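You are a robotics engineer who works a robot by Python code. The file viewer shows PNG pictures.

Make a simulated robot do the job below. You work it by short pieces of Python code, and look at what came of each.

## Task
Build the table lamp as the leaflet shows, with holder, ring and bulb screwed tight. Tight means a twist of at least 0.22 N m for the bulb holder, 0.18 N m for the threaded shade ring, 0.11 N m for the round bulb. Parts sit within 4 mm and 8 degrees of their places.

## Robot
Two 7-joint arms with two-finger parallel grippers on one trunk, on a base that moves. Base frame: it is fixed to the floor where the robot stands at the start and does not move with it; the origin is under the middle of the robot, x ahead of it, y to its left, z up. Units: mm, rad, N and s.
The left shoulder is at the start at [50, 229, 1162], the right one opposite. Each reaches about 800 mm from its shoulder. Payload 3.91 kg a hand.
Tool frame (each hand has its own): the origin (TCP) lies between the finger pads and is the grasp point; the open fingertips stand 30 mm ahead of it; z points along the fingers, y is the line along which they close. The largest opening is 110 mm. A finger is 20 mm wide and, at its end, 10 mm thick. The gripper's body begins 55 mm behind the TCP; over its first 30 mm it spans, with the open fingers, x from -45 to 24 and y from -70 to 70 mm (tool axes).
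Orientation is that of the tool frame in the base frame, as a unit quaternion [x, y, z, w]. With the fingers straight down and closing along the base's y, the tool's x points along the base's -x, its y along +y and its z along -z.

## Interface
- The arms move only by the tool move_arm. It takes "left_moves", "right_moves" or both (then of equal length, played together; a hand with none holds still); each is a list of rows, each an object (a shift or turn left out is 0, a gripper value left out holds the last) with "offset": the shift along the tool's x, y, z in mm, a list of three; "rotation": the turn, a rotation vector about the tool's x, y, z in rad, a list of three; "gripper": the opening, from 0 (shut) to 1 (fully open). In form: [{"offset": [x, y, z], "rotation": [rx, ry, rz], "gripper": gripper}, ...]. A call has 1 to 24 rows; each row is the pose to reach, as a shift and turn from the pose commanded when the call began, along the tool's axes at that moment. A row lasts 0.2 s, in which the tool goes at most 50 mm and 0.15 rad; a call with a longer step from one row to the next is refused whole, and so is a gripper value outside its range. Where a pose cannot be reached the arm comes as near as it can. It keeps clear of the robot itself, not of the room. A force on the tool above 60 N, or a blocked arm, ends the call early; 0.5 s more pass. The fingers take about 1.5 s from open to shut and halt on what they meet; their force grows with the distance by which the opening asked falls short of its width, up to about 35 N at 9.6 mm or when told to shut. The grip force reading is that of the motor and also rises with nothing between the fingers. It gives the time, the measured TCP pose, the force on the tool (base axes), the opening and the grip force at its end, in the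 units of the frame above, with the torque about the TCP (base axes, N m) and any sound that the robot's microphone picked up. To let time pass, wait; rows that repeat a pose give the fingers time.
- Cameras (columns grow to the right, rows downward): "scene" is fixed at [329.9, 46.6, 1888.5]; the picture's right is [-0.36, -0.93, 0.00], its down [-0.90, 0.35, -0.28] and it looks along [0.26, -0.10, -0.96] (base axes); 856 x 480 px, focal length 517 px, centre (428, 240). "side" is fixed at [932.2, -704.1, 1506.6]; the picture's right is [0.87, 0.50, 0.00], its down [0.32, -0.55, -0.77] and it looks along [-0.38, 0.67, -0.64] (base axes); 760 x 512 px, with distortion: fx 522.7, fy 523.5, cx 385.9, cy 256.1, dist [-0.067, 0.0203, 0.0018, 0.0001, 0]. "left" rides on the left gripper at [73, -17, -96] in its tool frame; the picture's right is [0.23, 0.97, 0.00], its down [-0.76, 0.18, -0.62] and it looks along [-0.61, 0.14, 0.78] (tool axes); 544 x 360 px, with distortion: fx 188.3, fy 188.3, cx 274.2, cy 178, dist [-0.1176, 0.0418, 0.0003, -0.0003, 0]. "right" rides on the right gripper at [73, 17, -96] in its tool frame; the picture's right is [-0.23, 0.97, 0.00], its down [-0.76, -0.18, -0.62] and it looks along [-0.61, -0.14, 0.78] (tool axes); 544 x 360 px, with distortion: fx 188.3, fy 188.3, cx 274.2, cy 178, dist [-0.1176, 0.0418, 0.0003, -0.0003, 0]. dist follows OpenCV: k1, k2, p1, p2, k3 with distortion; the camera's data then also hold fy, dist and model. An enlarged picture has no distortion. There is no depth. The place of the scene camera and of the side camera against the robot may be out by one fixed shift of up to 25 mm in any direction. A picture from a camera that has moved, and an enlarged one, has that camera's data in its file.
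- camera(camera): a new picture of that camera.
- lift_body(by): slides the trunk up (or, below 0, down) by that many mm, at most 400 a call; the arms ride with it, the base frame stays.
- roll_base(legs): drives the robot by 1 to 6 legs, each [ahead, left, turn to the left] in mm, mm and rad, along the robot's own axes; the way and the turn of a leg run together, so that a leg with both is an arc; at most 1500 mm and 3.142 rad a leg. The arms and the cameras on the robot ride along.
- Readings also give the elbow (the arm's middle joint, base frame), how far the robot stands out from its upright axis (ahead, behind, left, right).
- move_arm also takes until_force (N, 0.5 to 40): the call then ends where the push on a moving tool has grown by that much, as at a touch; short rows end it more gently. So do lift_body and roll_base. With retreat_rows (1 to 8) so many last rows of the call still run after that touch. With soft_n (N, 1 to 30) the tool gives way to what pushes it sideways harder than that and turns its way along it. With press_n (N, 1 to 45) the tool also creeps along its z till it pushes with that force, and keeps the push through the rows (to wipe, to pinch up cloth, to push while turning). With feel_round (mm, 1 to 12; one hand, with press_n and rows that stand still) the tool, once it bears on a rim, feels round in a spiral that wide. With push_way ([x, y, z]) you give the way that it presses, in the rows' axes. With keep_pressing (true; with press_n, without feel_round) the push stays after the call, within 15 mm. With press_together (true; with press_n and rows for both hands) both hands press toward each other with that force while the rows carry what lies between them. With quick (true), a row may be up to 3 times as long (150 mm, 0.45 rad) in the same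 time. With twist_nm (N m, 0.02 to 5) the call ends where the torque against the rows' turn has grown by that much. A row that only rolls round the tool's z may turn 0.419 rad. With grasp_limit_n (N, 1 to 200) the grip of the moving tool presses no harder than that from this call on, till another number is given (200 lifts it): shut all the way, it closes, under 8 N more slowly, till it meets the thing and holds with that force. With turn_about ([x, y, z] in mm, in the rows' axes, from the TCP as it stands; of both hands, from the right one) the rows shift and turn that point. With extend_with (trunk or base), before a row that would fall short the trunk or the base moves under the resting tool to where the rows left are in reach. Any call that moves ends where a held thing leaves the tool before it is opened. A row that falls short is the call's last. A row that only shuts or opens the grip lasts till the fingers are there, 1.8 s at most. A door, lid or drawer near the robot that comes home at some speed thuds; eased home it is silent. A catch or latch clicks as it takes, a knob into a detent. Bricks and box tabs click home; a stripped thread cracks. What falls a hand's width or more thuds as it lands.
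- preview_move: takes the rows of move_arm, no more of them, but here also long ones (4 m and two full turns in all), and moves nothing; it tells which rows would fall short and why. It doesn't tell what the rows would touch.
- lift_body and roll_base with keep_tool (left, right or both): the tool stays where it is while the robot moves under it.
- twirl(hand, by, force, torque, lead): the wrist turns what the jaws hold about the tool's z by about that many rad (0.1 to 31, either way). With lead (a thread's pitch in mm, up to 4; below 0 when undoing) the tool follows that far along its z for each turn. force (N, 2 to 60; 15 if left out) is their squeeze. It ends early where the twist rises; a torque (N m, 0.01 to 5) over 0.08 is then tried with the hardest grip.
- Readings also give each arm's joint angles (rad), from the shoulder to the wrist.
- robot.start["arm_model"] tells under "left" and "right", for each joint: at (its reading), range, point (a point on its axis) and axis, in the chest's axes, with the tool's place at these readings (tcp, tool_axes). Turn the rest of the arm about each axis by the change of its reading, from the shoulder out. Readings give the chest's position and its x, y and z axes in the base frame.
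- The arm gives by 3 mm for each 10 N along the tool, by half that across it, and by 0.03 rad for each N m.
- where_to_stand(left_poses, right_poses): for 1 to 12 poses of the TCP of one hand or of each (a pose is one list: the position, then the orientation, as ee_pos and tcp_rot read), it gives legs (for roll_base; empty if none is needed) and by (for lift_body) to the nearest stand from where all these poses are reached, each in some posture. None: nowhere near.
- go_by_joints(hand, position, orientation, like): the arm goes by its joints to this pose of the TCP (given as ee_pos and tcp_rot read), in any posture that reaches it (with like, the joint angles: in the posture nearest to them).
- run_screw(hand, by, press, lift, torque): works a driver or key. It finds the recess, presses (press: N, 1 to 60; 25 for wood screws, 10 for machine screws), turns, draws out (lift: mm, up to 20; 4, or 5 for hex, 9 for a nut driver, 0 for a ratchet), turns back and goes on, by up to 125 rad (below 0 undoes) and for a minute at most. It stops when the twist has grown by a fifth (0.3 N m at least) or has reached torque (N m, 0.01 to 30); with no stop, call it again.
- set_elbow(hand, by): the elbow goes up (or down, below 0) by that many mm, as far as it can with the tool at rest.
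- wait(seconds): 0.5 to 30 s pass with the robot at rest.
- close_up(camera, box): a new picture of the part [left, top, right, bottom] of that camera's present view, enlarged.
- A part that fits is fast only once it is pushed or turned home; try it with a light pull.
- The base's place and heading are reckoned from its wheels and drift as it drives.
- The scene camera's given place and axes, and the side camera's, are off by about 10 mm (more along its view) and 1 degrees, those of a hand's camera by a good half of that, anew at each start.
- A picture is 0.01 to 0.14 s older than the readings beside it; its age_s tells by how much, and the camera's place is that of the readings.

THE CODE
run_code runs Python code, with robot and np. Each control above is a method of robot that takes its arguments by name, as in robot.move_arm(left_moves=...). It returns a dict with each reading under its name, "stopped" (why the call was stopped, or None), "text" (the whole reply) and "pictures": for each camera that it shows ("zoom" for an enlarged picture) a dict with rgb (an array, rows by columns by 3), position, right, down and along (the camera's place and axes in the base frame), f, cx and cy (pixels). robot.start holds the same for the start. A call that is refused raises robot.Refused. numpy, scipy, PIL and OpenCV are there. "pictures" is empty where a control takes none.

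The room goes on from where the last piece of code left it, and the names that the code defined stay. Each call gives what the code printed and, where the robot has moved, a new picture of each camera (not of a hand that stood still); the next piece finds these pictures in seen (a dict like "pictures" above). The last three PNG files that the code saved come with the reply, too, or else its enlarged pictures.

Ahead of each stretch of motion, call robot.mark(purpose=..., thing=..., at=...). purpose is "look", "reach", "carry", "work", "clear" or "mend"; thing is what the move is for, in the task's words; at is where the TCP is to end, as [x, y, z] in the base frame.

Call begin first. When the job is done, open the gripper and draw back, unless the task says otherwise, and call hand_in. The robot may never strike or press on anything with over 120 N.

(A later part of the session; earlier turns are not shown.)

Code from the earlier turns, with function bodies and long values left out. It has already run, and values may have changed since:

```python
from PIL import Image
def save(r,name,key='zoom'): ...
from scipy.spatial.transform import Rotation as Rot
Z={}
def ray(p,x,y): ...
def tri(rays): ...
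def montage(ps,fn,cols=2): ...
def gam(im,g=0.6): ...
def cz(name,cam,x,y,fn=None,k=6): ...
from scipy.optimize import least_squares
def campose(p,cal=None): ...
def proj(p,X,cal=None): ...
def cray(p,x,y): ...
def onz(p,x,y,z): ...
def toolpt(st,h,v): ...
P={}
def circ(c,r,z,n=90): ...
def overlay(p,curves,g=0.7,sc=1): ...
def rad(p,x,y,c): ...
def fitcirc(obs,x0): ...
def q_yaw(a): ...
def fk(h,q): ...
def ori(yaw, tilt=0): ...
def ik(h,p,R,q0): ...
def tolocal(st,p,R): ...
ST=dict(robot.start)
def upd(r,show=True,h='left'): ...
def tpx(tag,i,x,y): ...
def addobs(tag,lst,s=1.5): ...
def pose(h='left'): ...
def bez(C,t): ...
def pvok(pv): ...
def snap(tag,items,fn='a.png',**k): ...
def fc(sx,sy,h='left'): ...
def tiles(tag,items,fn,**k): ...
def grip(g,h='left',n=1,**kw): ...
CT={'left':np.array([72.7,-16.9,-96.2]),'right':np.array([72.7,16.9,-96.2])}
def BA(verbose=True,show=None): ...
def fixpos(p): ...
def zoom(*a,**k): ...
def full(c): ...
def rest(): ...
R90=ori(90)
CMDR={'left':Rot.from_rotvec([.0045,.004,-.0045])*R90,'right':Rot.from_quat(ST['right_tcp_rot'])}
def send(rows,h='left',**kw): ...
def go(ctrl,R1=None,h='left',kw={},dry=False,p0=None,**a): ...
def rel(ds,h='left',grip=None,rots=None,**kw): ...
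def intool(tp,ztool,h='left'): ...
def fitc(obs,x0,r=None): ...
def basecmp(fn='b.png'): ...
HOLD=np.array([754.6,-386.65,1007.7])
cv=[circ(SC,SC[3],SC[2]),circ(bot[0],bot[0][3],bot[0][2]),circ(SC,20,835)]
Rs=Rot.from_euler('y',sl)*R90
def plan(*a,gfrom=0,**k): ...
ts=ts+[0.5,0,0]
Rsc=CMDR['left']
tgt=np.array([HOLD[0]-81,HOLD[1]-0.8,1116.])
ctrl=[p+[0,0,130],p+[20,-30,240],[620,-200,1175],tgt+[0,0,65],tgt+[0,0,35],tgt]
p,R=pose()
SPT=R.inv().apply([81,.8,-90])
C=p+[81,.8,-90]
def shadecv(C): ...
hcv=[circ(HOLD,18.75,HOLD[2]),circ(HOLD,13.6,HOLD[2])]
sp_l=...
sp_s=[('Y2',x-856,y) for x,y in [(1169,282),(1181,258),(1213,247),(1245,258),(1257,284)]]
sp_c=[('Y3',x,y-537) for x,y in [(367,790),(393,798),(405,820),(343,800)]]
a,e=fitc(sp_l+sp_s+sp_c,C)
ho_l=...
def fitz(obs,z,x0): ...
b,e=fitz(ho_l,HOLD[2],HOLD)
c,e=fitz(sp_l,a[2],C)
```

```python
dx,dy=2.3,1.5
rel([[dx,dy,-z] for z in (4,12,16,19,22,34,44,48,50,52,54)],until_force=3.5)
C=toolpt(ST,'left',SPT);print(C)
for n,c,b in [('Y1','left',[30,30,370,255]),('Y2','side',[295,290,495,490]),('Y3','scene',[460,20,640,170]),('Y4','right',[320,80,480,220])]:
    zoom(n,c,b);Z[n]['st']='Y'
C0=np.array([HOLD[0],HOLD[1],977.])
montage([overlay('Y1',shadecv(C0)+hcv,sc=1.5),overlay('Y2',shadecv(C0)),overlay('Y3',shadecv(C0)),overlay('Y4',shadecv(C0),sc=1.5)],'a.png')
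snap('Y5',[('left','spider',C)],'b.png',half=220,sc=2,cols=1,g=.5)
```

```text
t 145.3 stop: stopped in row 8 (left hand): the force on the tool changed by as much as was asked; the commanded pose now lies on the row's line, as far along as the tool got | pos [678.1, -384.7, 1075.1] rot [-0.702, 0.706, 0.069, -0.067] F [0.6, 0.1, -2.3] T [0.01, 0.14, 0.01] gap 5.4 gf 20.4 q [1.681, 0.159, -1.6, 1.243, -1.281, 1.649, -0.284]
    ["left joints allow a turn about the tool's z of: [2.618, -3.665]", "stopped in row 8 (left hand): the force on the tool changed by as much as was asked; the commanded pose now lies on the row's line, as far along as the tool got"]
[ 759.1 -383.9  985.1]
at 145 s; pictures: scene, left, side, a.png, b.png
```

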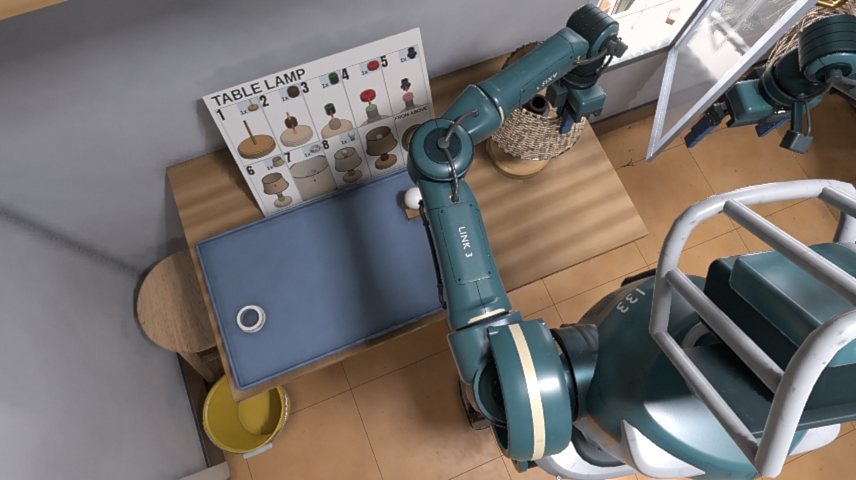

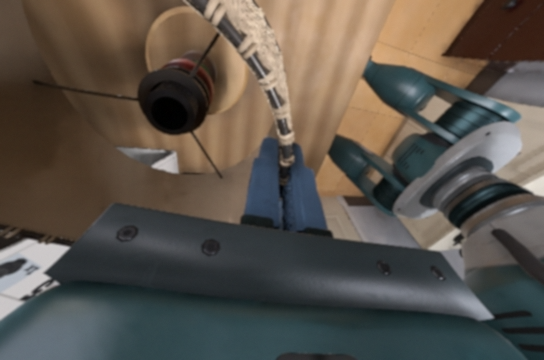

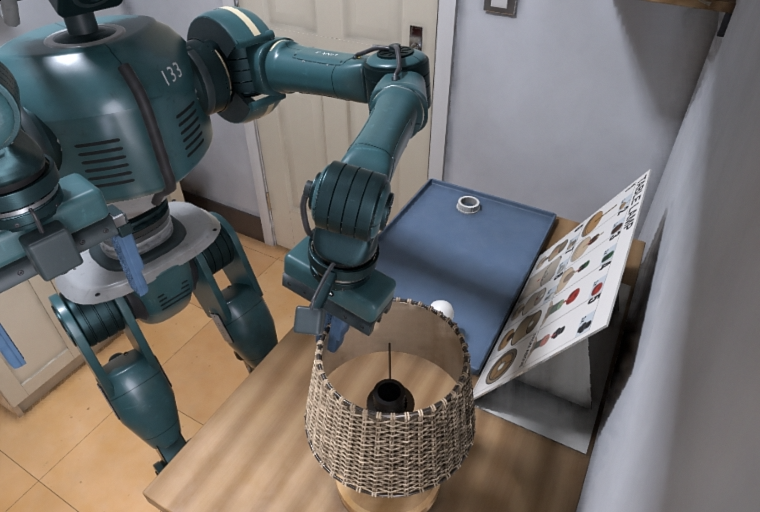

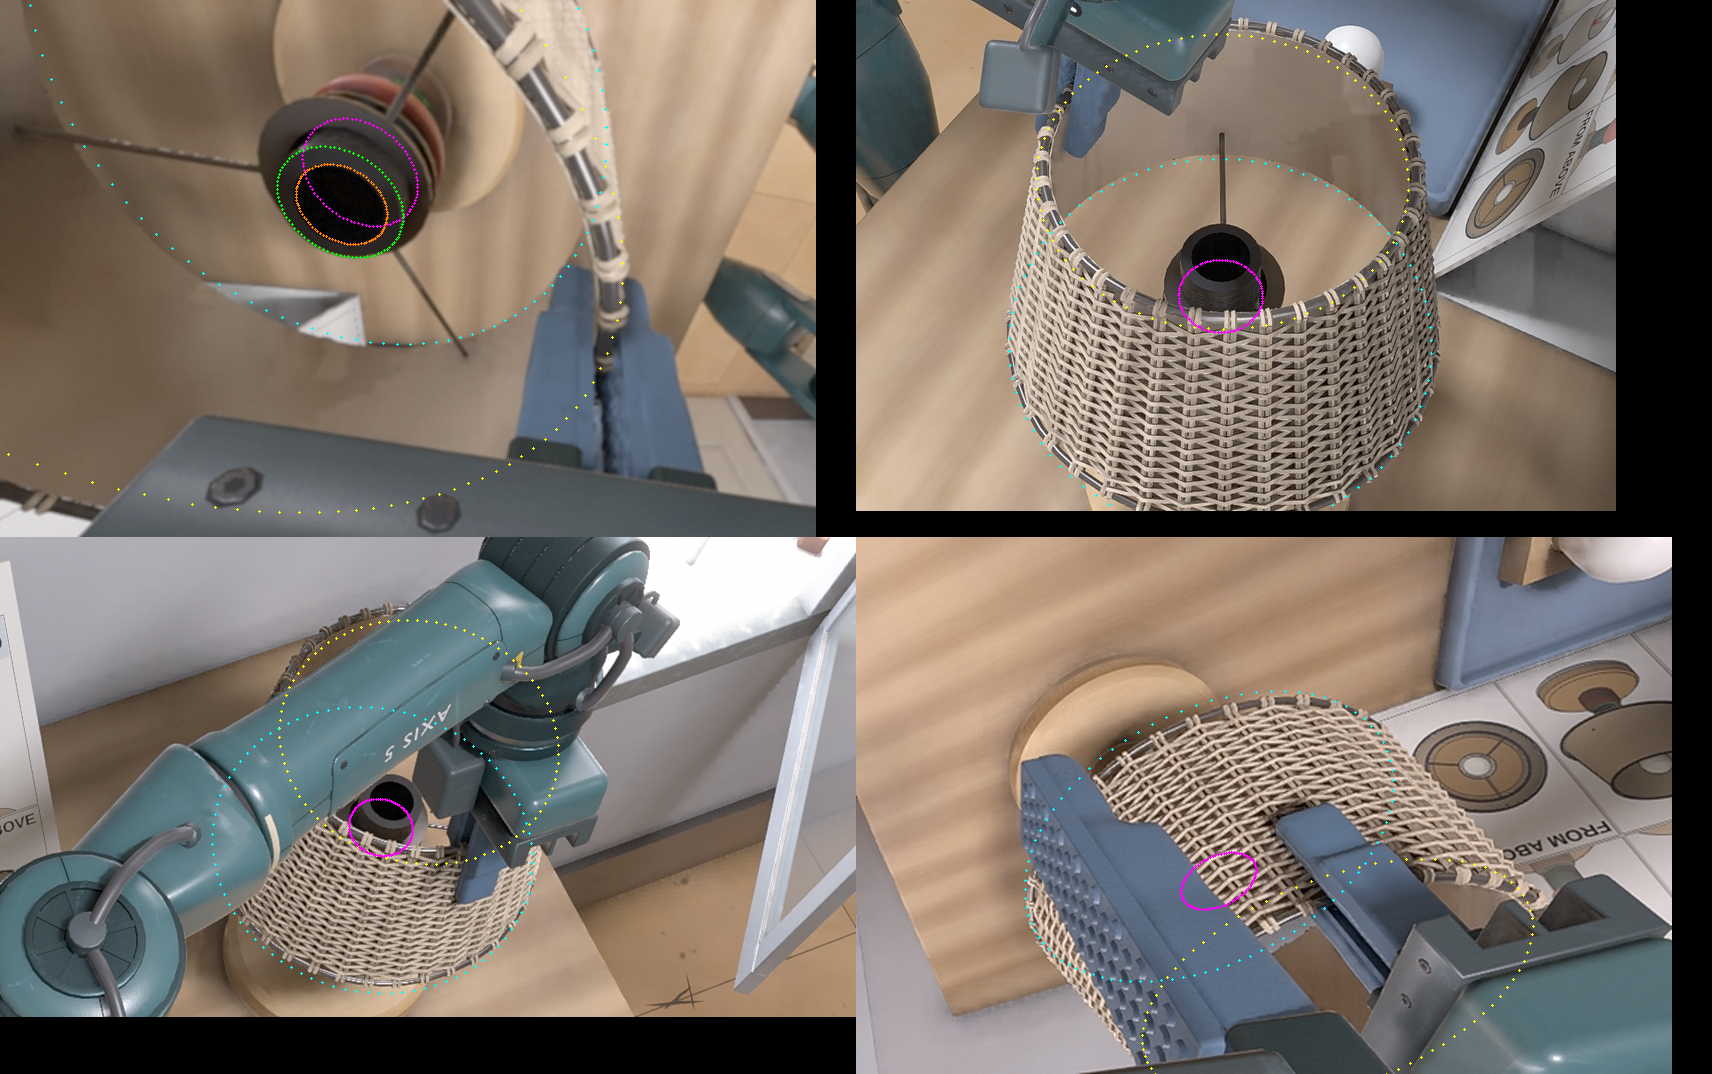

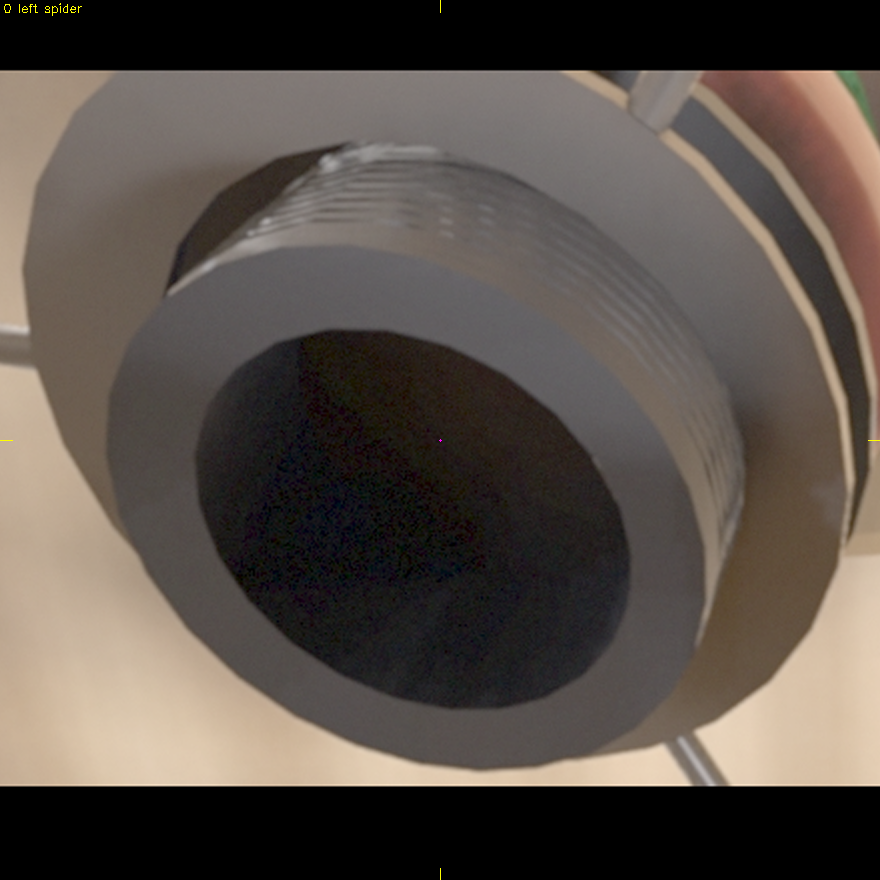

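```python
dx,dy=-1.4,-0.7
rel([[dx,dy,-z] for z in (1,3,5,7,9,11,12)],until_force=3.5)
C=toolpt(ST,'left',SPT);print(C)
def shadeviews():
    for n,c,b in [('Y1','left',[30,30,370,255]),('Y2','side',[295,290,495,490]),('Y3','scene',[460,20,640,170]),('Y4','right',[320,80,480,220])]:
        zoom(n,c,b);Z[n]['st']='Y'
    montage([overlay('Y1',shadecv(C0)+hcv,sc=1.5),overlay('Y2',shadecv(C0)),overlay('Y3',shadecv(C0)),overlay('Y4',shadecv(C0),sc=1.5)],'a.png')
shadeviews()
snap('Y6',[('left','spider',C)],'b.png',half=250,sc=2,cols=1,g=.5)
```

```text
t 146.9 stop: None | pos [675.4, -385.9, 1065.1] rot [-0.703, 0.705, 0.066, -0.064] F [-0.5, -0.8, -0.4] T [0.0, 0.02, -0.07] gap 5.4 gf 21.0 q [1.665, 0.159, -1.611, 1.257, -1.295, 1.628, -0.276]
    ["left joints allow a turn about the tool's z of: [2.618, -3.665]"]
[ 757.155 -384.85   975.788]
at 147 s; pictures: scene, left, side, a.png, b.png
```

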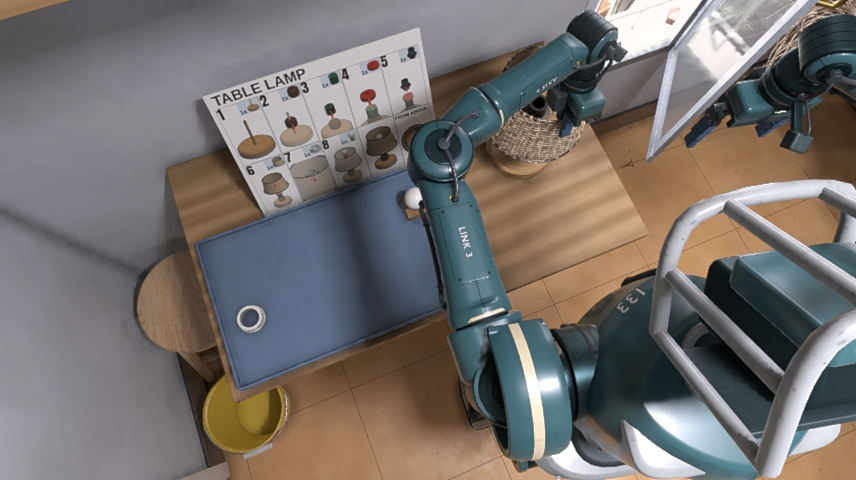

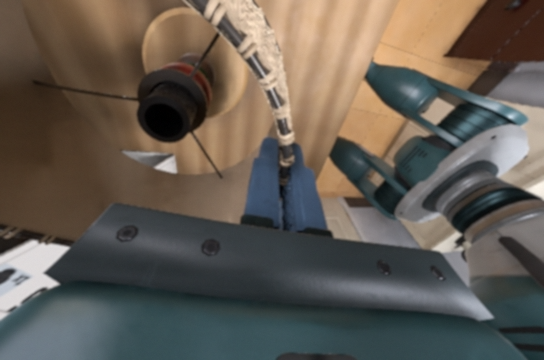

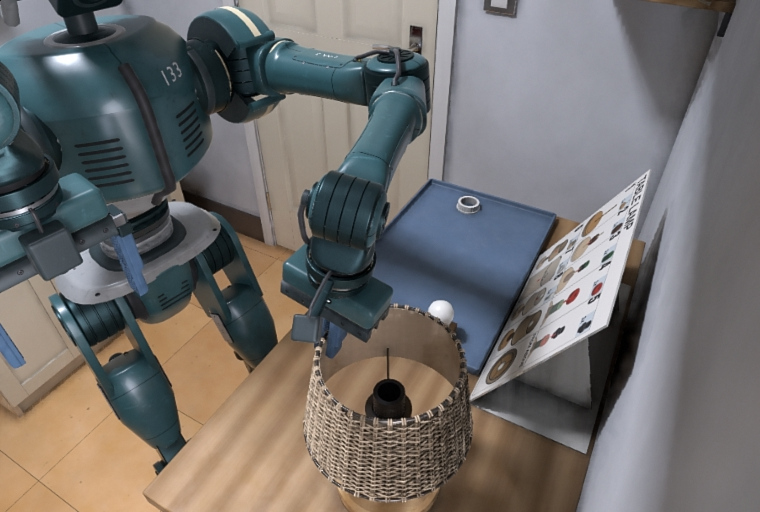

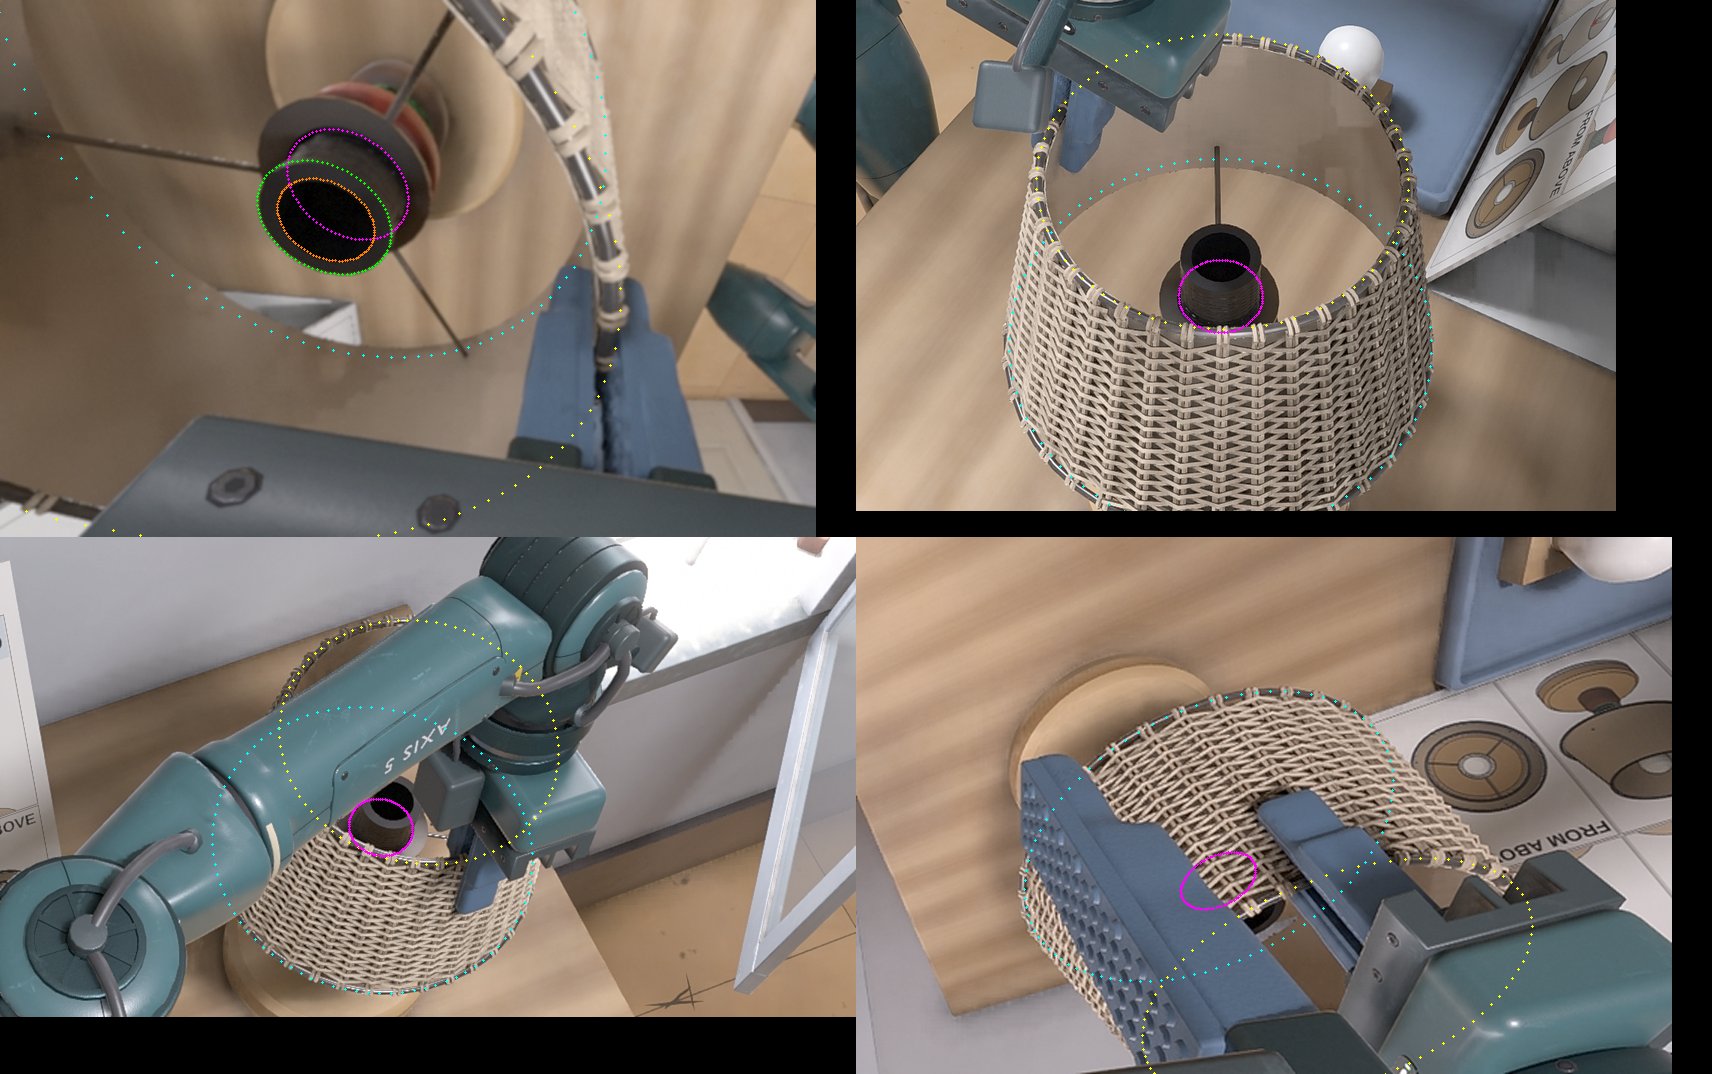

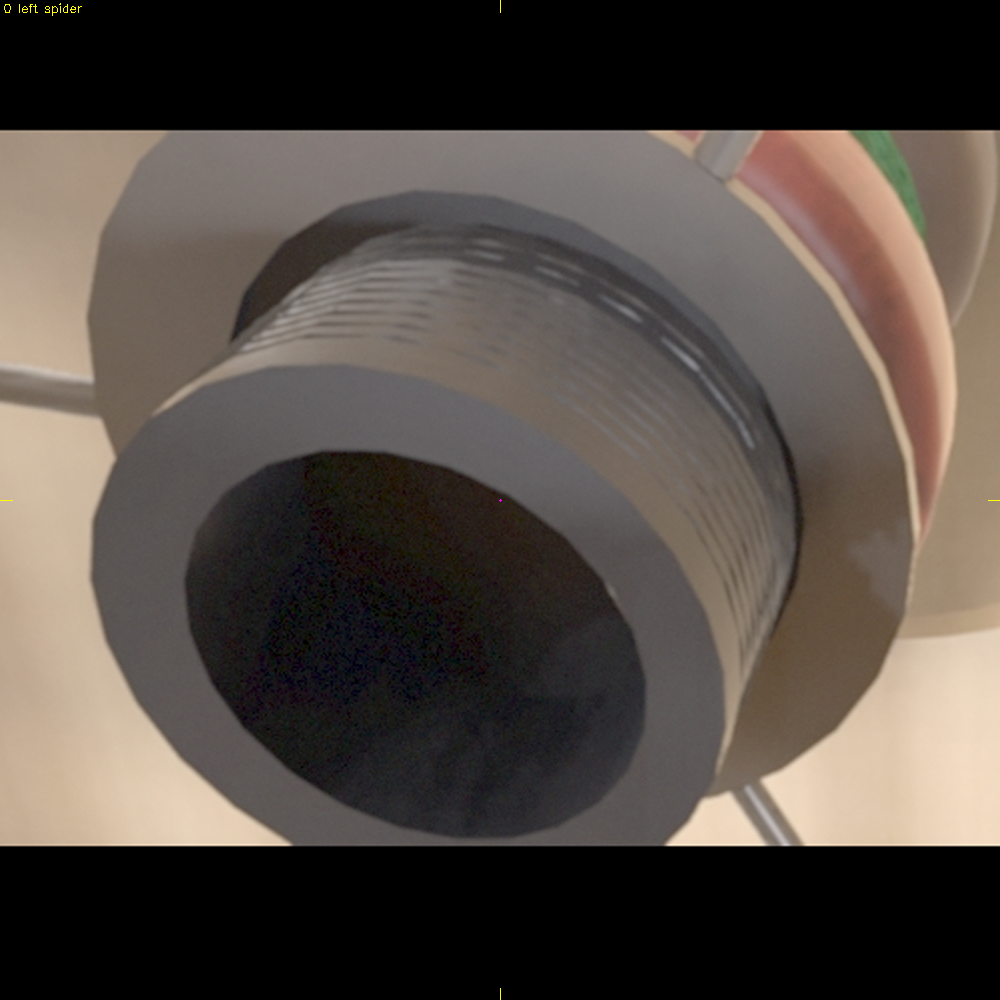

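```python
p,R=pose();up=-Rs.apply([0,0,1]);tn=np.array([594.3,295.2,842.5])
robot.mark(purpose='clear',thing='lamp shade',at=(p+55*up).round().tolist())
grip(30/110)
p=(p+pose()[0])/2;CMDR['left']=Rot.concatenate([CMDR['left'],pose()[1]]).mean()
robot.mark(purpose='reach',thing='threaded shade ring',at=tn.round().tolist())
ctrl=[p+70*up,p+100*up,p+[0,150,85],[620,170,1040],tn+[0,0,130],tn+[0,0,42]]
print(np.round(plan(ctrl,R90,rspan=(.15,.7),vmax=49)[1]))
go(ctrl,R90,rspan=(.15,.7),grip=70/110,gfrom=4,vmax=49,p0=p)
shadeviews()
snap('Z',[('left','ring',P['ring']),('side','ring',P['ring']),('side','f',fc(1,1)),('side','f',fc(1,-1))],'b.png',half=220,sc=1,cols=2)
```

```text
t 147.7 stop: None | pos [676.5, -387.8, 1064.5] rot [-0.703, 0.705, 0.066, -0.064] F [0.3, 0.4, 0.0] T [-0.02, 0.0, 0.0] gap 29.7 gf 0.0 q [1.663, 0.159, -1.611, 1.257, -1.297, 1.627, -0.278]
    ['left_mean force: [-0.02, -0.08, 0.33]', 'right_mean force: [0.3, -0.1, -0.22]', "left joints allow a turn about the tool's z of: [2.618, -3.665]"]
[[ 680. -387. 1083.]
 [ 685. -372. 1118.]
 [ 683. -327. 1130.]
 [ 678. -281. 1129.]
 [ 672. -235. 1123.]
 [ 667. -189. 1115.]
 [ 661. -144. 1106.]
 [ 655.  -99. 1095.]
 [ 648.  -55. 1083.]
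 [ 642.  -10. 1070.]
 [ 636.   34. 1056.]
 [ 629.   77. 1041.]
 [ 623.  121. 1025.]
 [ 616.  163. 1007.]
 [ 610.  204.  986.]
 [ 603.  244.  962.]
 [ 598.  278.  931.]
 [ 595.  294.  899.]
 [ 594.  295.  884.]]
t 151.8 stop: None | pos [592.9, 295.1, 885.3] rot [0.708, -0.707, -0.003, 0.001] F [-0.8, -0.4, 0.1] T [-0.01, -0.03, 0.01] gap 69.6 gf 0.0 q [1.478, 1.717, -1.974, 1.405, -1.47, 1.093, -1.712]
    ["left joints allow a turn about the tool's z of: [1.222, -4.712]"]
   err [-1.4 -0.1  0.8] [0.003 0.006 0.001]
at 152 s; pictures: scene, left, side, a.png, b.png
```

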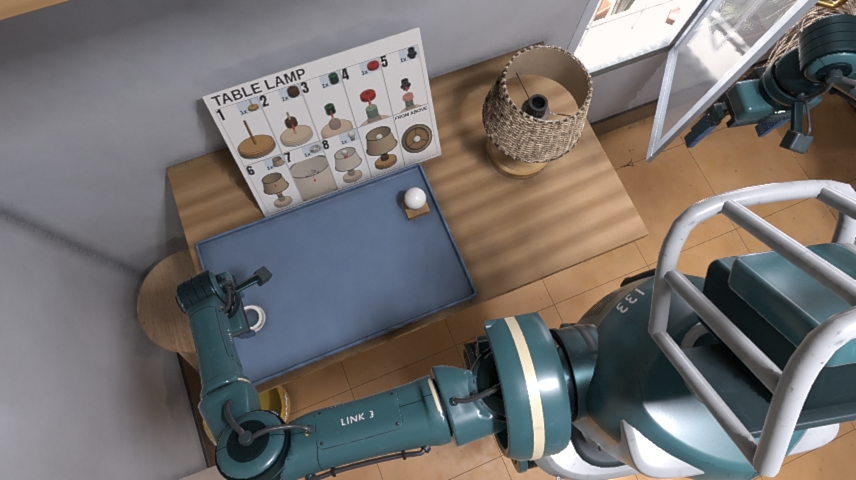

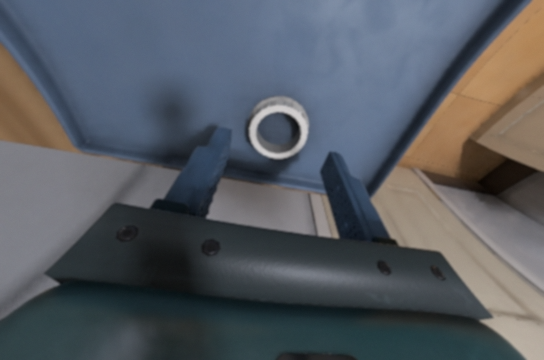

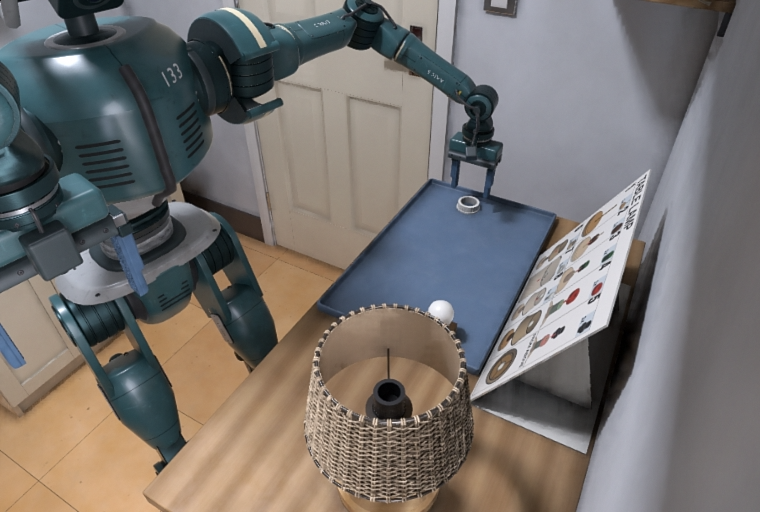

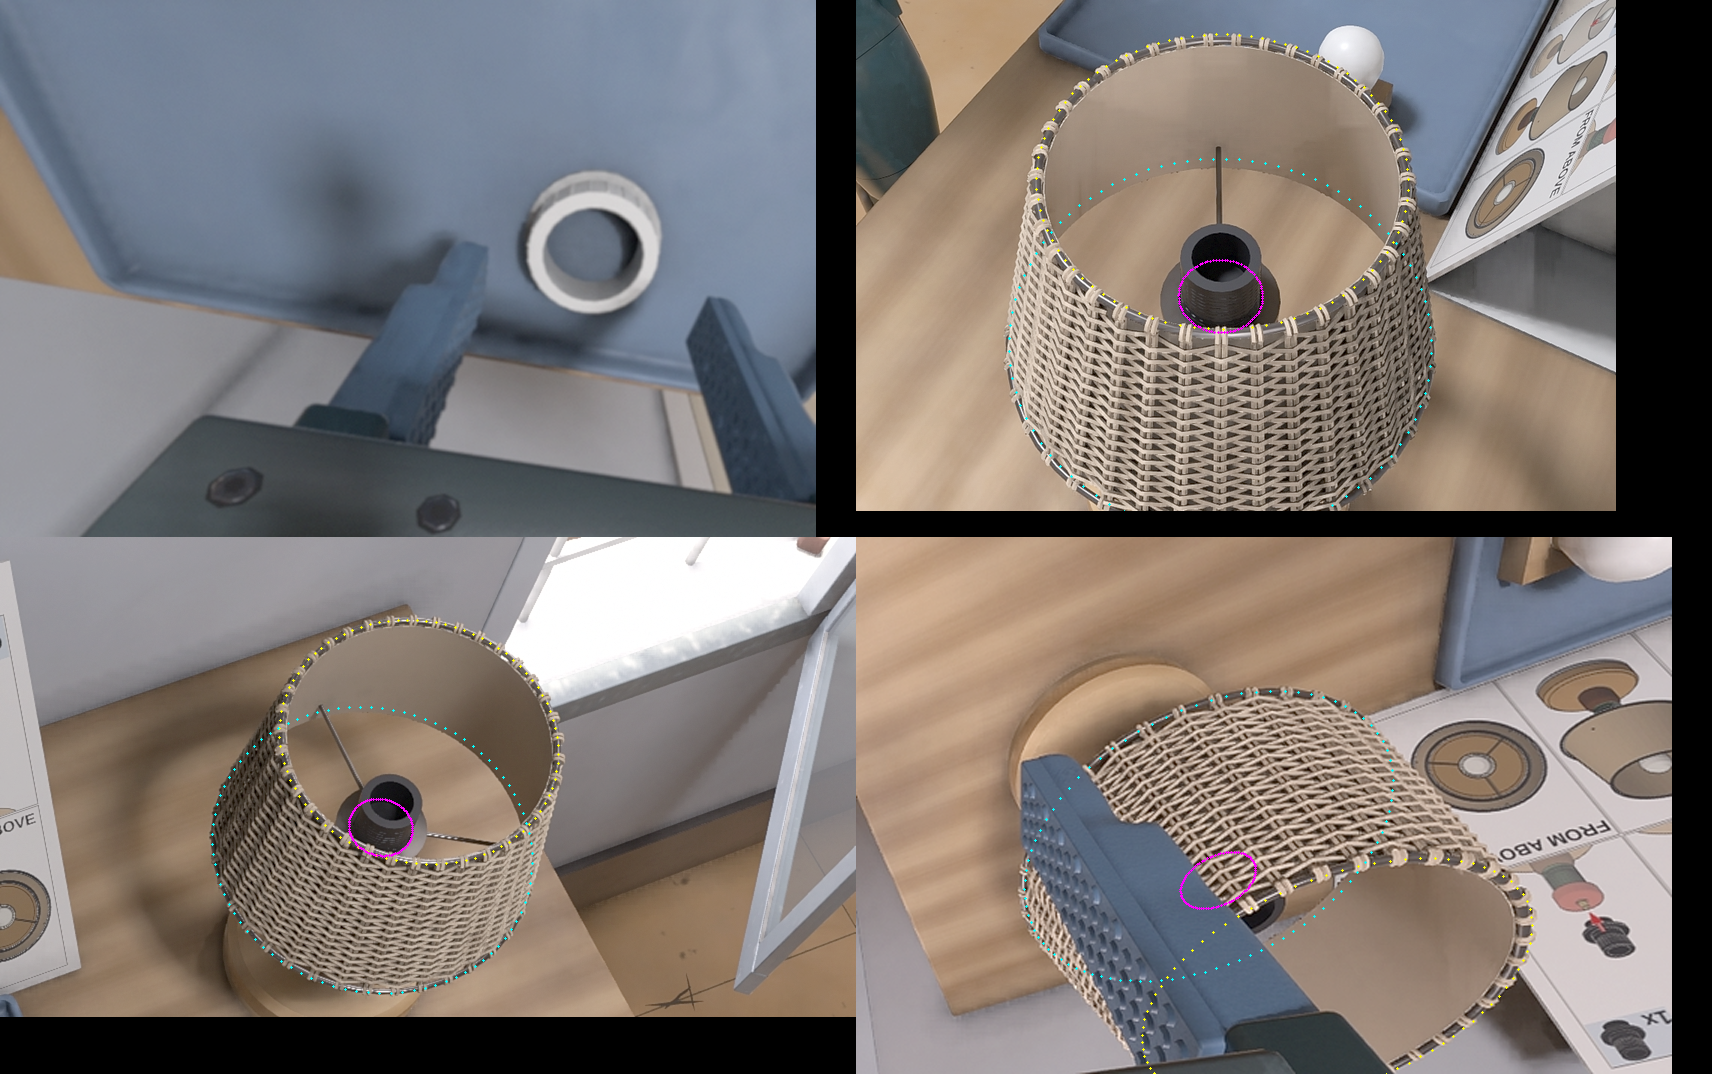

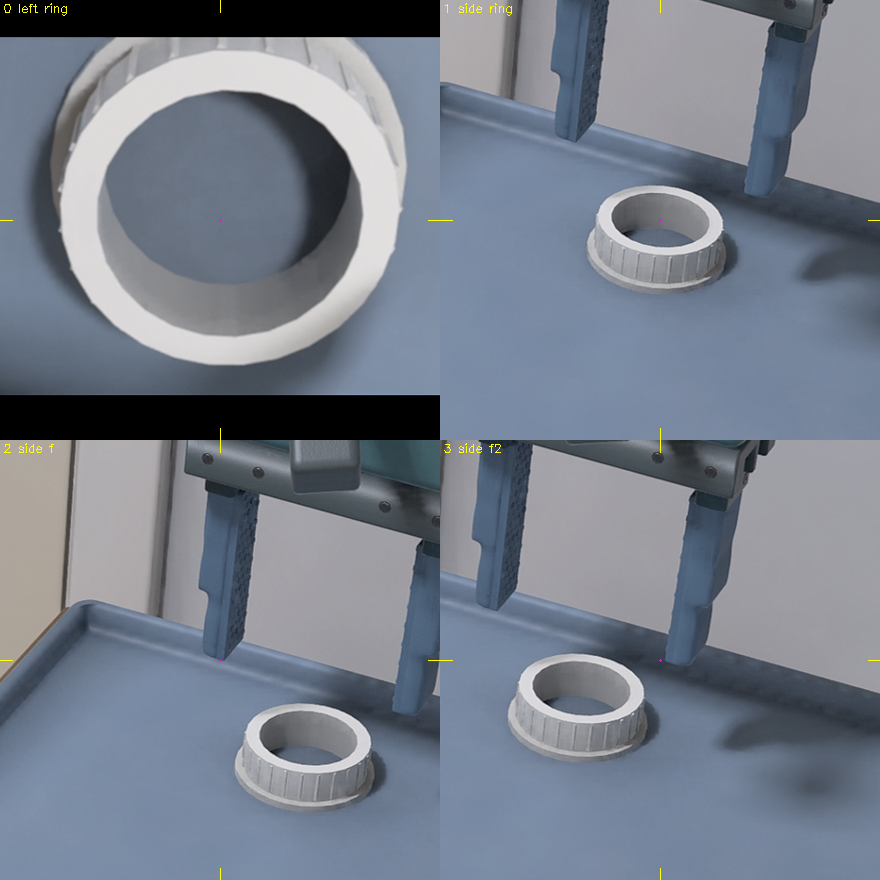

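```python
rl=[tpx('Z',0,*q) for q in [(97,215),(135,128),(228,90),(325,125),(363,210),(325,298),(228,337),(135,302)]]
b,e=fitz(rl,824.7,P['ring']);print(b,e)
pc=Z['Z_left_ring']['position']-pose()[1].apply(CT['left']);p0=pc+[*(tn[:2]-b[:2]),0];print(pc,p0)
assert np.linalg.norm(p0-pose()[0])<3
CMDR['left']=Rot.from_rotvec([.002,.004,0])*CMDR['left']
go([tn+[0,0,28],tn],R90,p0=p0,vmax=22)
assert np.linalg.norm(ST['left_force'])<3
grip(0,grasp_limit_n=22)
zoom('AA1','left',[205,105,355,205]);Z['AA1']['st']='AA'
Image.fromarray(overlay('AA1',[circ(P['ring'],19.5,824.7),circ(P['ring'],25,824.7),circ(P['ring'],27.7,808)],g=1,sc=2)).save('b.png')
snap('AA',[('side','ring',P['ring'])],'a.png',half=150,sc=2,cols=1)
```

```text
[592.854 295.538  19.708] [-0.1 -0.  -0.   0.1 -0.  -0.1  0.   0.1]
[593.514 294.962 885.276] [594.959 294.623 885.276]
t 153.0 stop: None | pos [594.7, 295.9, 842.0] rot [-0.706, 0.708, -0.001, 0.001] F [0.0, -1.0, -0.3] T [-0.01, 0.0, -0.01] gap 69.6 gf 0.0 q [1.401, 1.632, -2.075, 1.323, -1.363, 0.923, -1.761]
    ["left joints allow a turn about the tool's z of: [1.222, -4.712]"]
   err [ 0.4  0.7 -0.5] [-0.    -0.003 -0.003]
t 154.3 stop: None | pos [594.7, 295.7, 841.7] rot [-0.705, 0.709, -0.001, 0.001] F [-1.1, 0.0, 0.4] T [0.0, 0.02, 0.03] gap 49.1 gf 19.9 q [1.4, 1.632, -2.075, 1.323, -1.363, 0.922, -1.759]
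    ['left_mean force: [-0.29, 0.01, -0.03]', 'right_mean force: [-0.03, -0.03, 0.22]', "left joints allow a turn about the tool's z of: [1.222, -4.712]"]
at 154 s; pictures: scene, left, side, b.png, a.png
```

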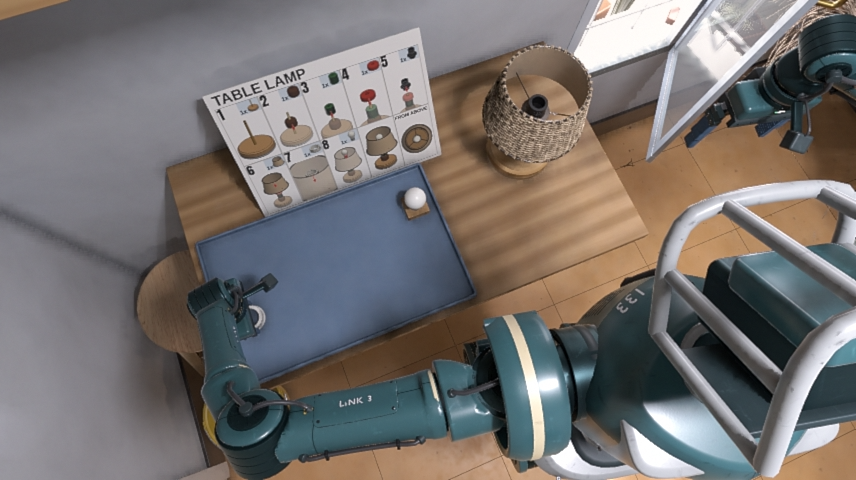

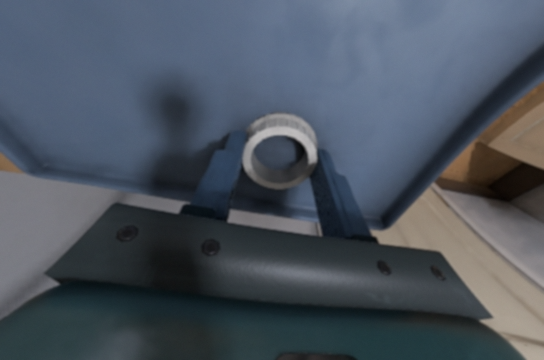

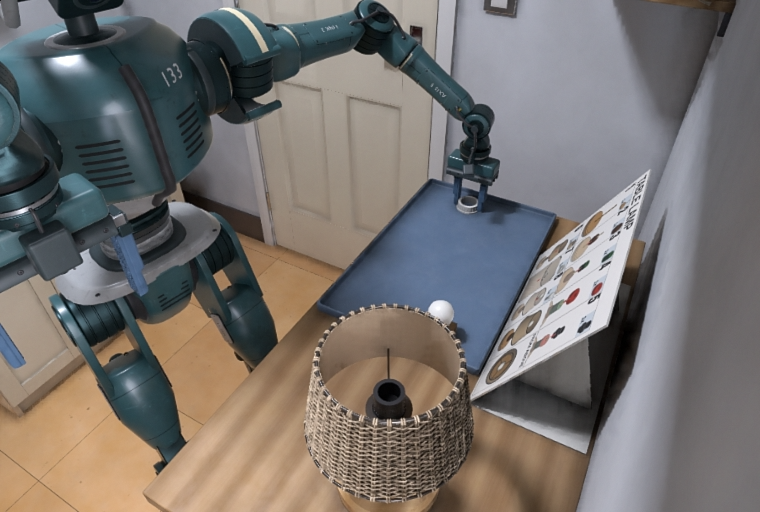

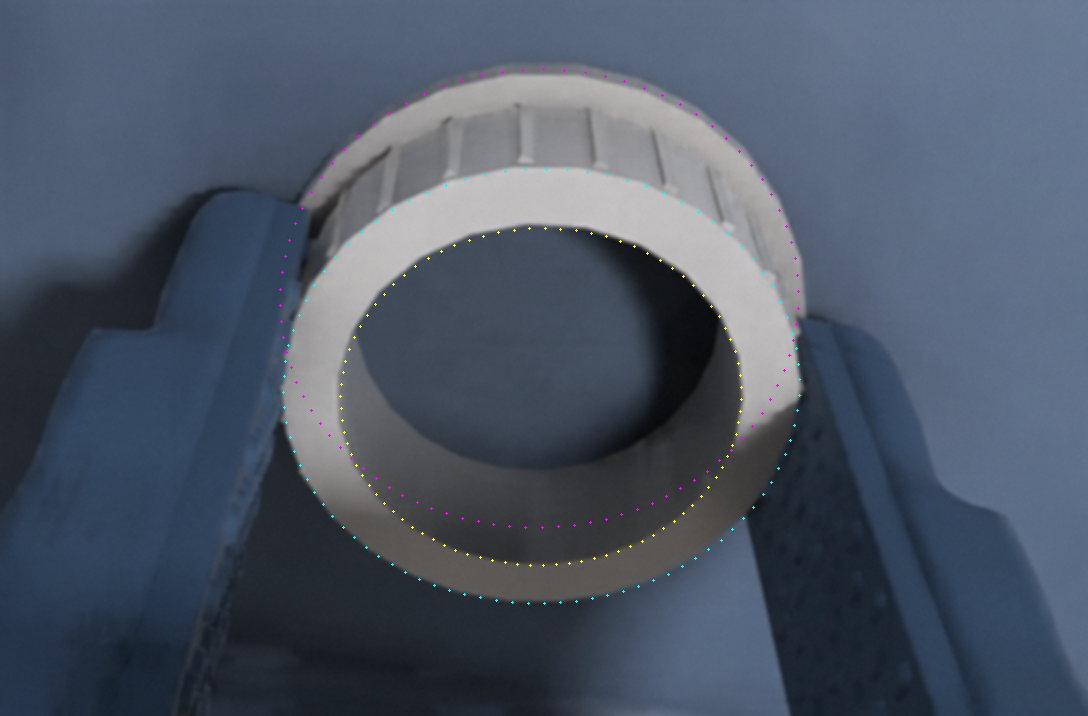

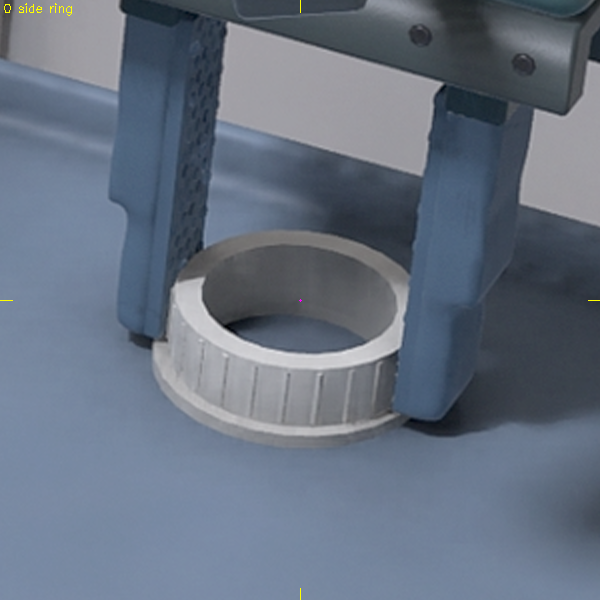

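```python
ntop=np.array([0.6,0.3,17.1])
p,R=pose();tgt=np.array([HOLD[0],HOLD[1],1007.7+10+16.7])-R90.apply(ntop)
CMDR['left']=Rot.from_rotvec([0,-.001,-.002])*CMDR['left']
ctrl=[p+[0,0,130],[640,80,1120],[715,-230,1150],tgt+[0,0,105],tgt+[0,0,100],tgt+[0,0,70],tgt]
rows,PP=plan(ctrl,R90,vmax=49);d=np.linalg.norm(PP[:,:2]-HOLD[:2],axis=1)
print(np.round(np.c_[PP,d]))
fine=bez([p]+ctrl,np.linspace(0,1,400));d=np.linalg.norm(fine[:,:2]-HOLD[:2],axis=1)
m=fine[(d<135)&(d>25),2].min();print(m);assert m>1120
robot.mark(purpose='carry',thing='threaded shade ring',at=[755,-386,1020])
go(ctrl,R90,vmax=49)
X=toolpt(ST,'left',ntop);print(X)
zoom('AB1','left',[225,95,335,200]);Z['AB1']['st']='AB'
Image.fromarray(overlay('AB1',[circ(X,19.7,X[2]),circ(HOLD,13.6,HOLD[2]),circ(HOLD,18.75,HOLD[2])],g=.6,sc=2)).save('b.png')
snap('AB',[('side','ring',X),('scene','ring',X)],'a.png',half=160,sc=2,cols=2)
```

```text
[[ 595.  294.  861.  699.]
 [ 598.  279.  899.  684.]
 [ 604.  251.  937.  655.]
 [ 612.  216.  969.  619.]
 [ 621.  178.  997.  580.]
 [ 630.  138. 1021.  539.]
 [ 639.   96. 1041.  496.]
 [ 649.   53. 1060.  452.]
 [ 660.    9. 1076.  407.]
 [ 670.  -35. 1091.  362.]
 [ 681.  -80. 1103.  315.]
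 [ 691. -125. 1114.  269.]
 [ 702. -171. 1124.  222.]
 [ 713. -217. 1131.  175.]
 [ 724. -263. 1137.  128.]
 [ 736. -309. 1140.   80.]
 [ 747. -355. 1136.   33.]
 [ 755. -385. 1104.    2.]
 [ 755. -386. 1067.    1.]
 [ 755. -386. 1052.    1.]]
1133.506609279822
t 158.7 stop: None | pos [754.2, -385.1, 1054.6] rot [0.709, -0.705, 0.0, 0.001] F [1.0, -0.3, -0.3] T [-0.02, 0.01, -0.01] gap 49.1 gf 20.0 q [1.641, 0.101, -1.613, 1.031, -1.494, 1.574, -0.44]
    ["left joints allow a turn about the tool's z of: [2.443, -3.491]"]
   err [-0.7  0.9  3.1] [-0.001  0.001  0.006]
[ 753.879 -385.726 1037.501]
at 159 s; pictures: scene, left, side, b.png, a.png
```

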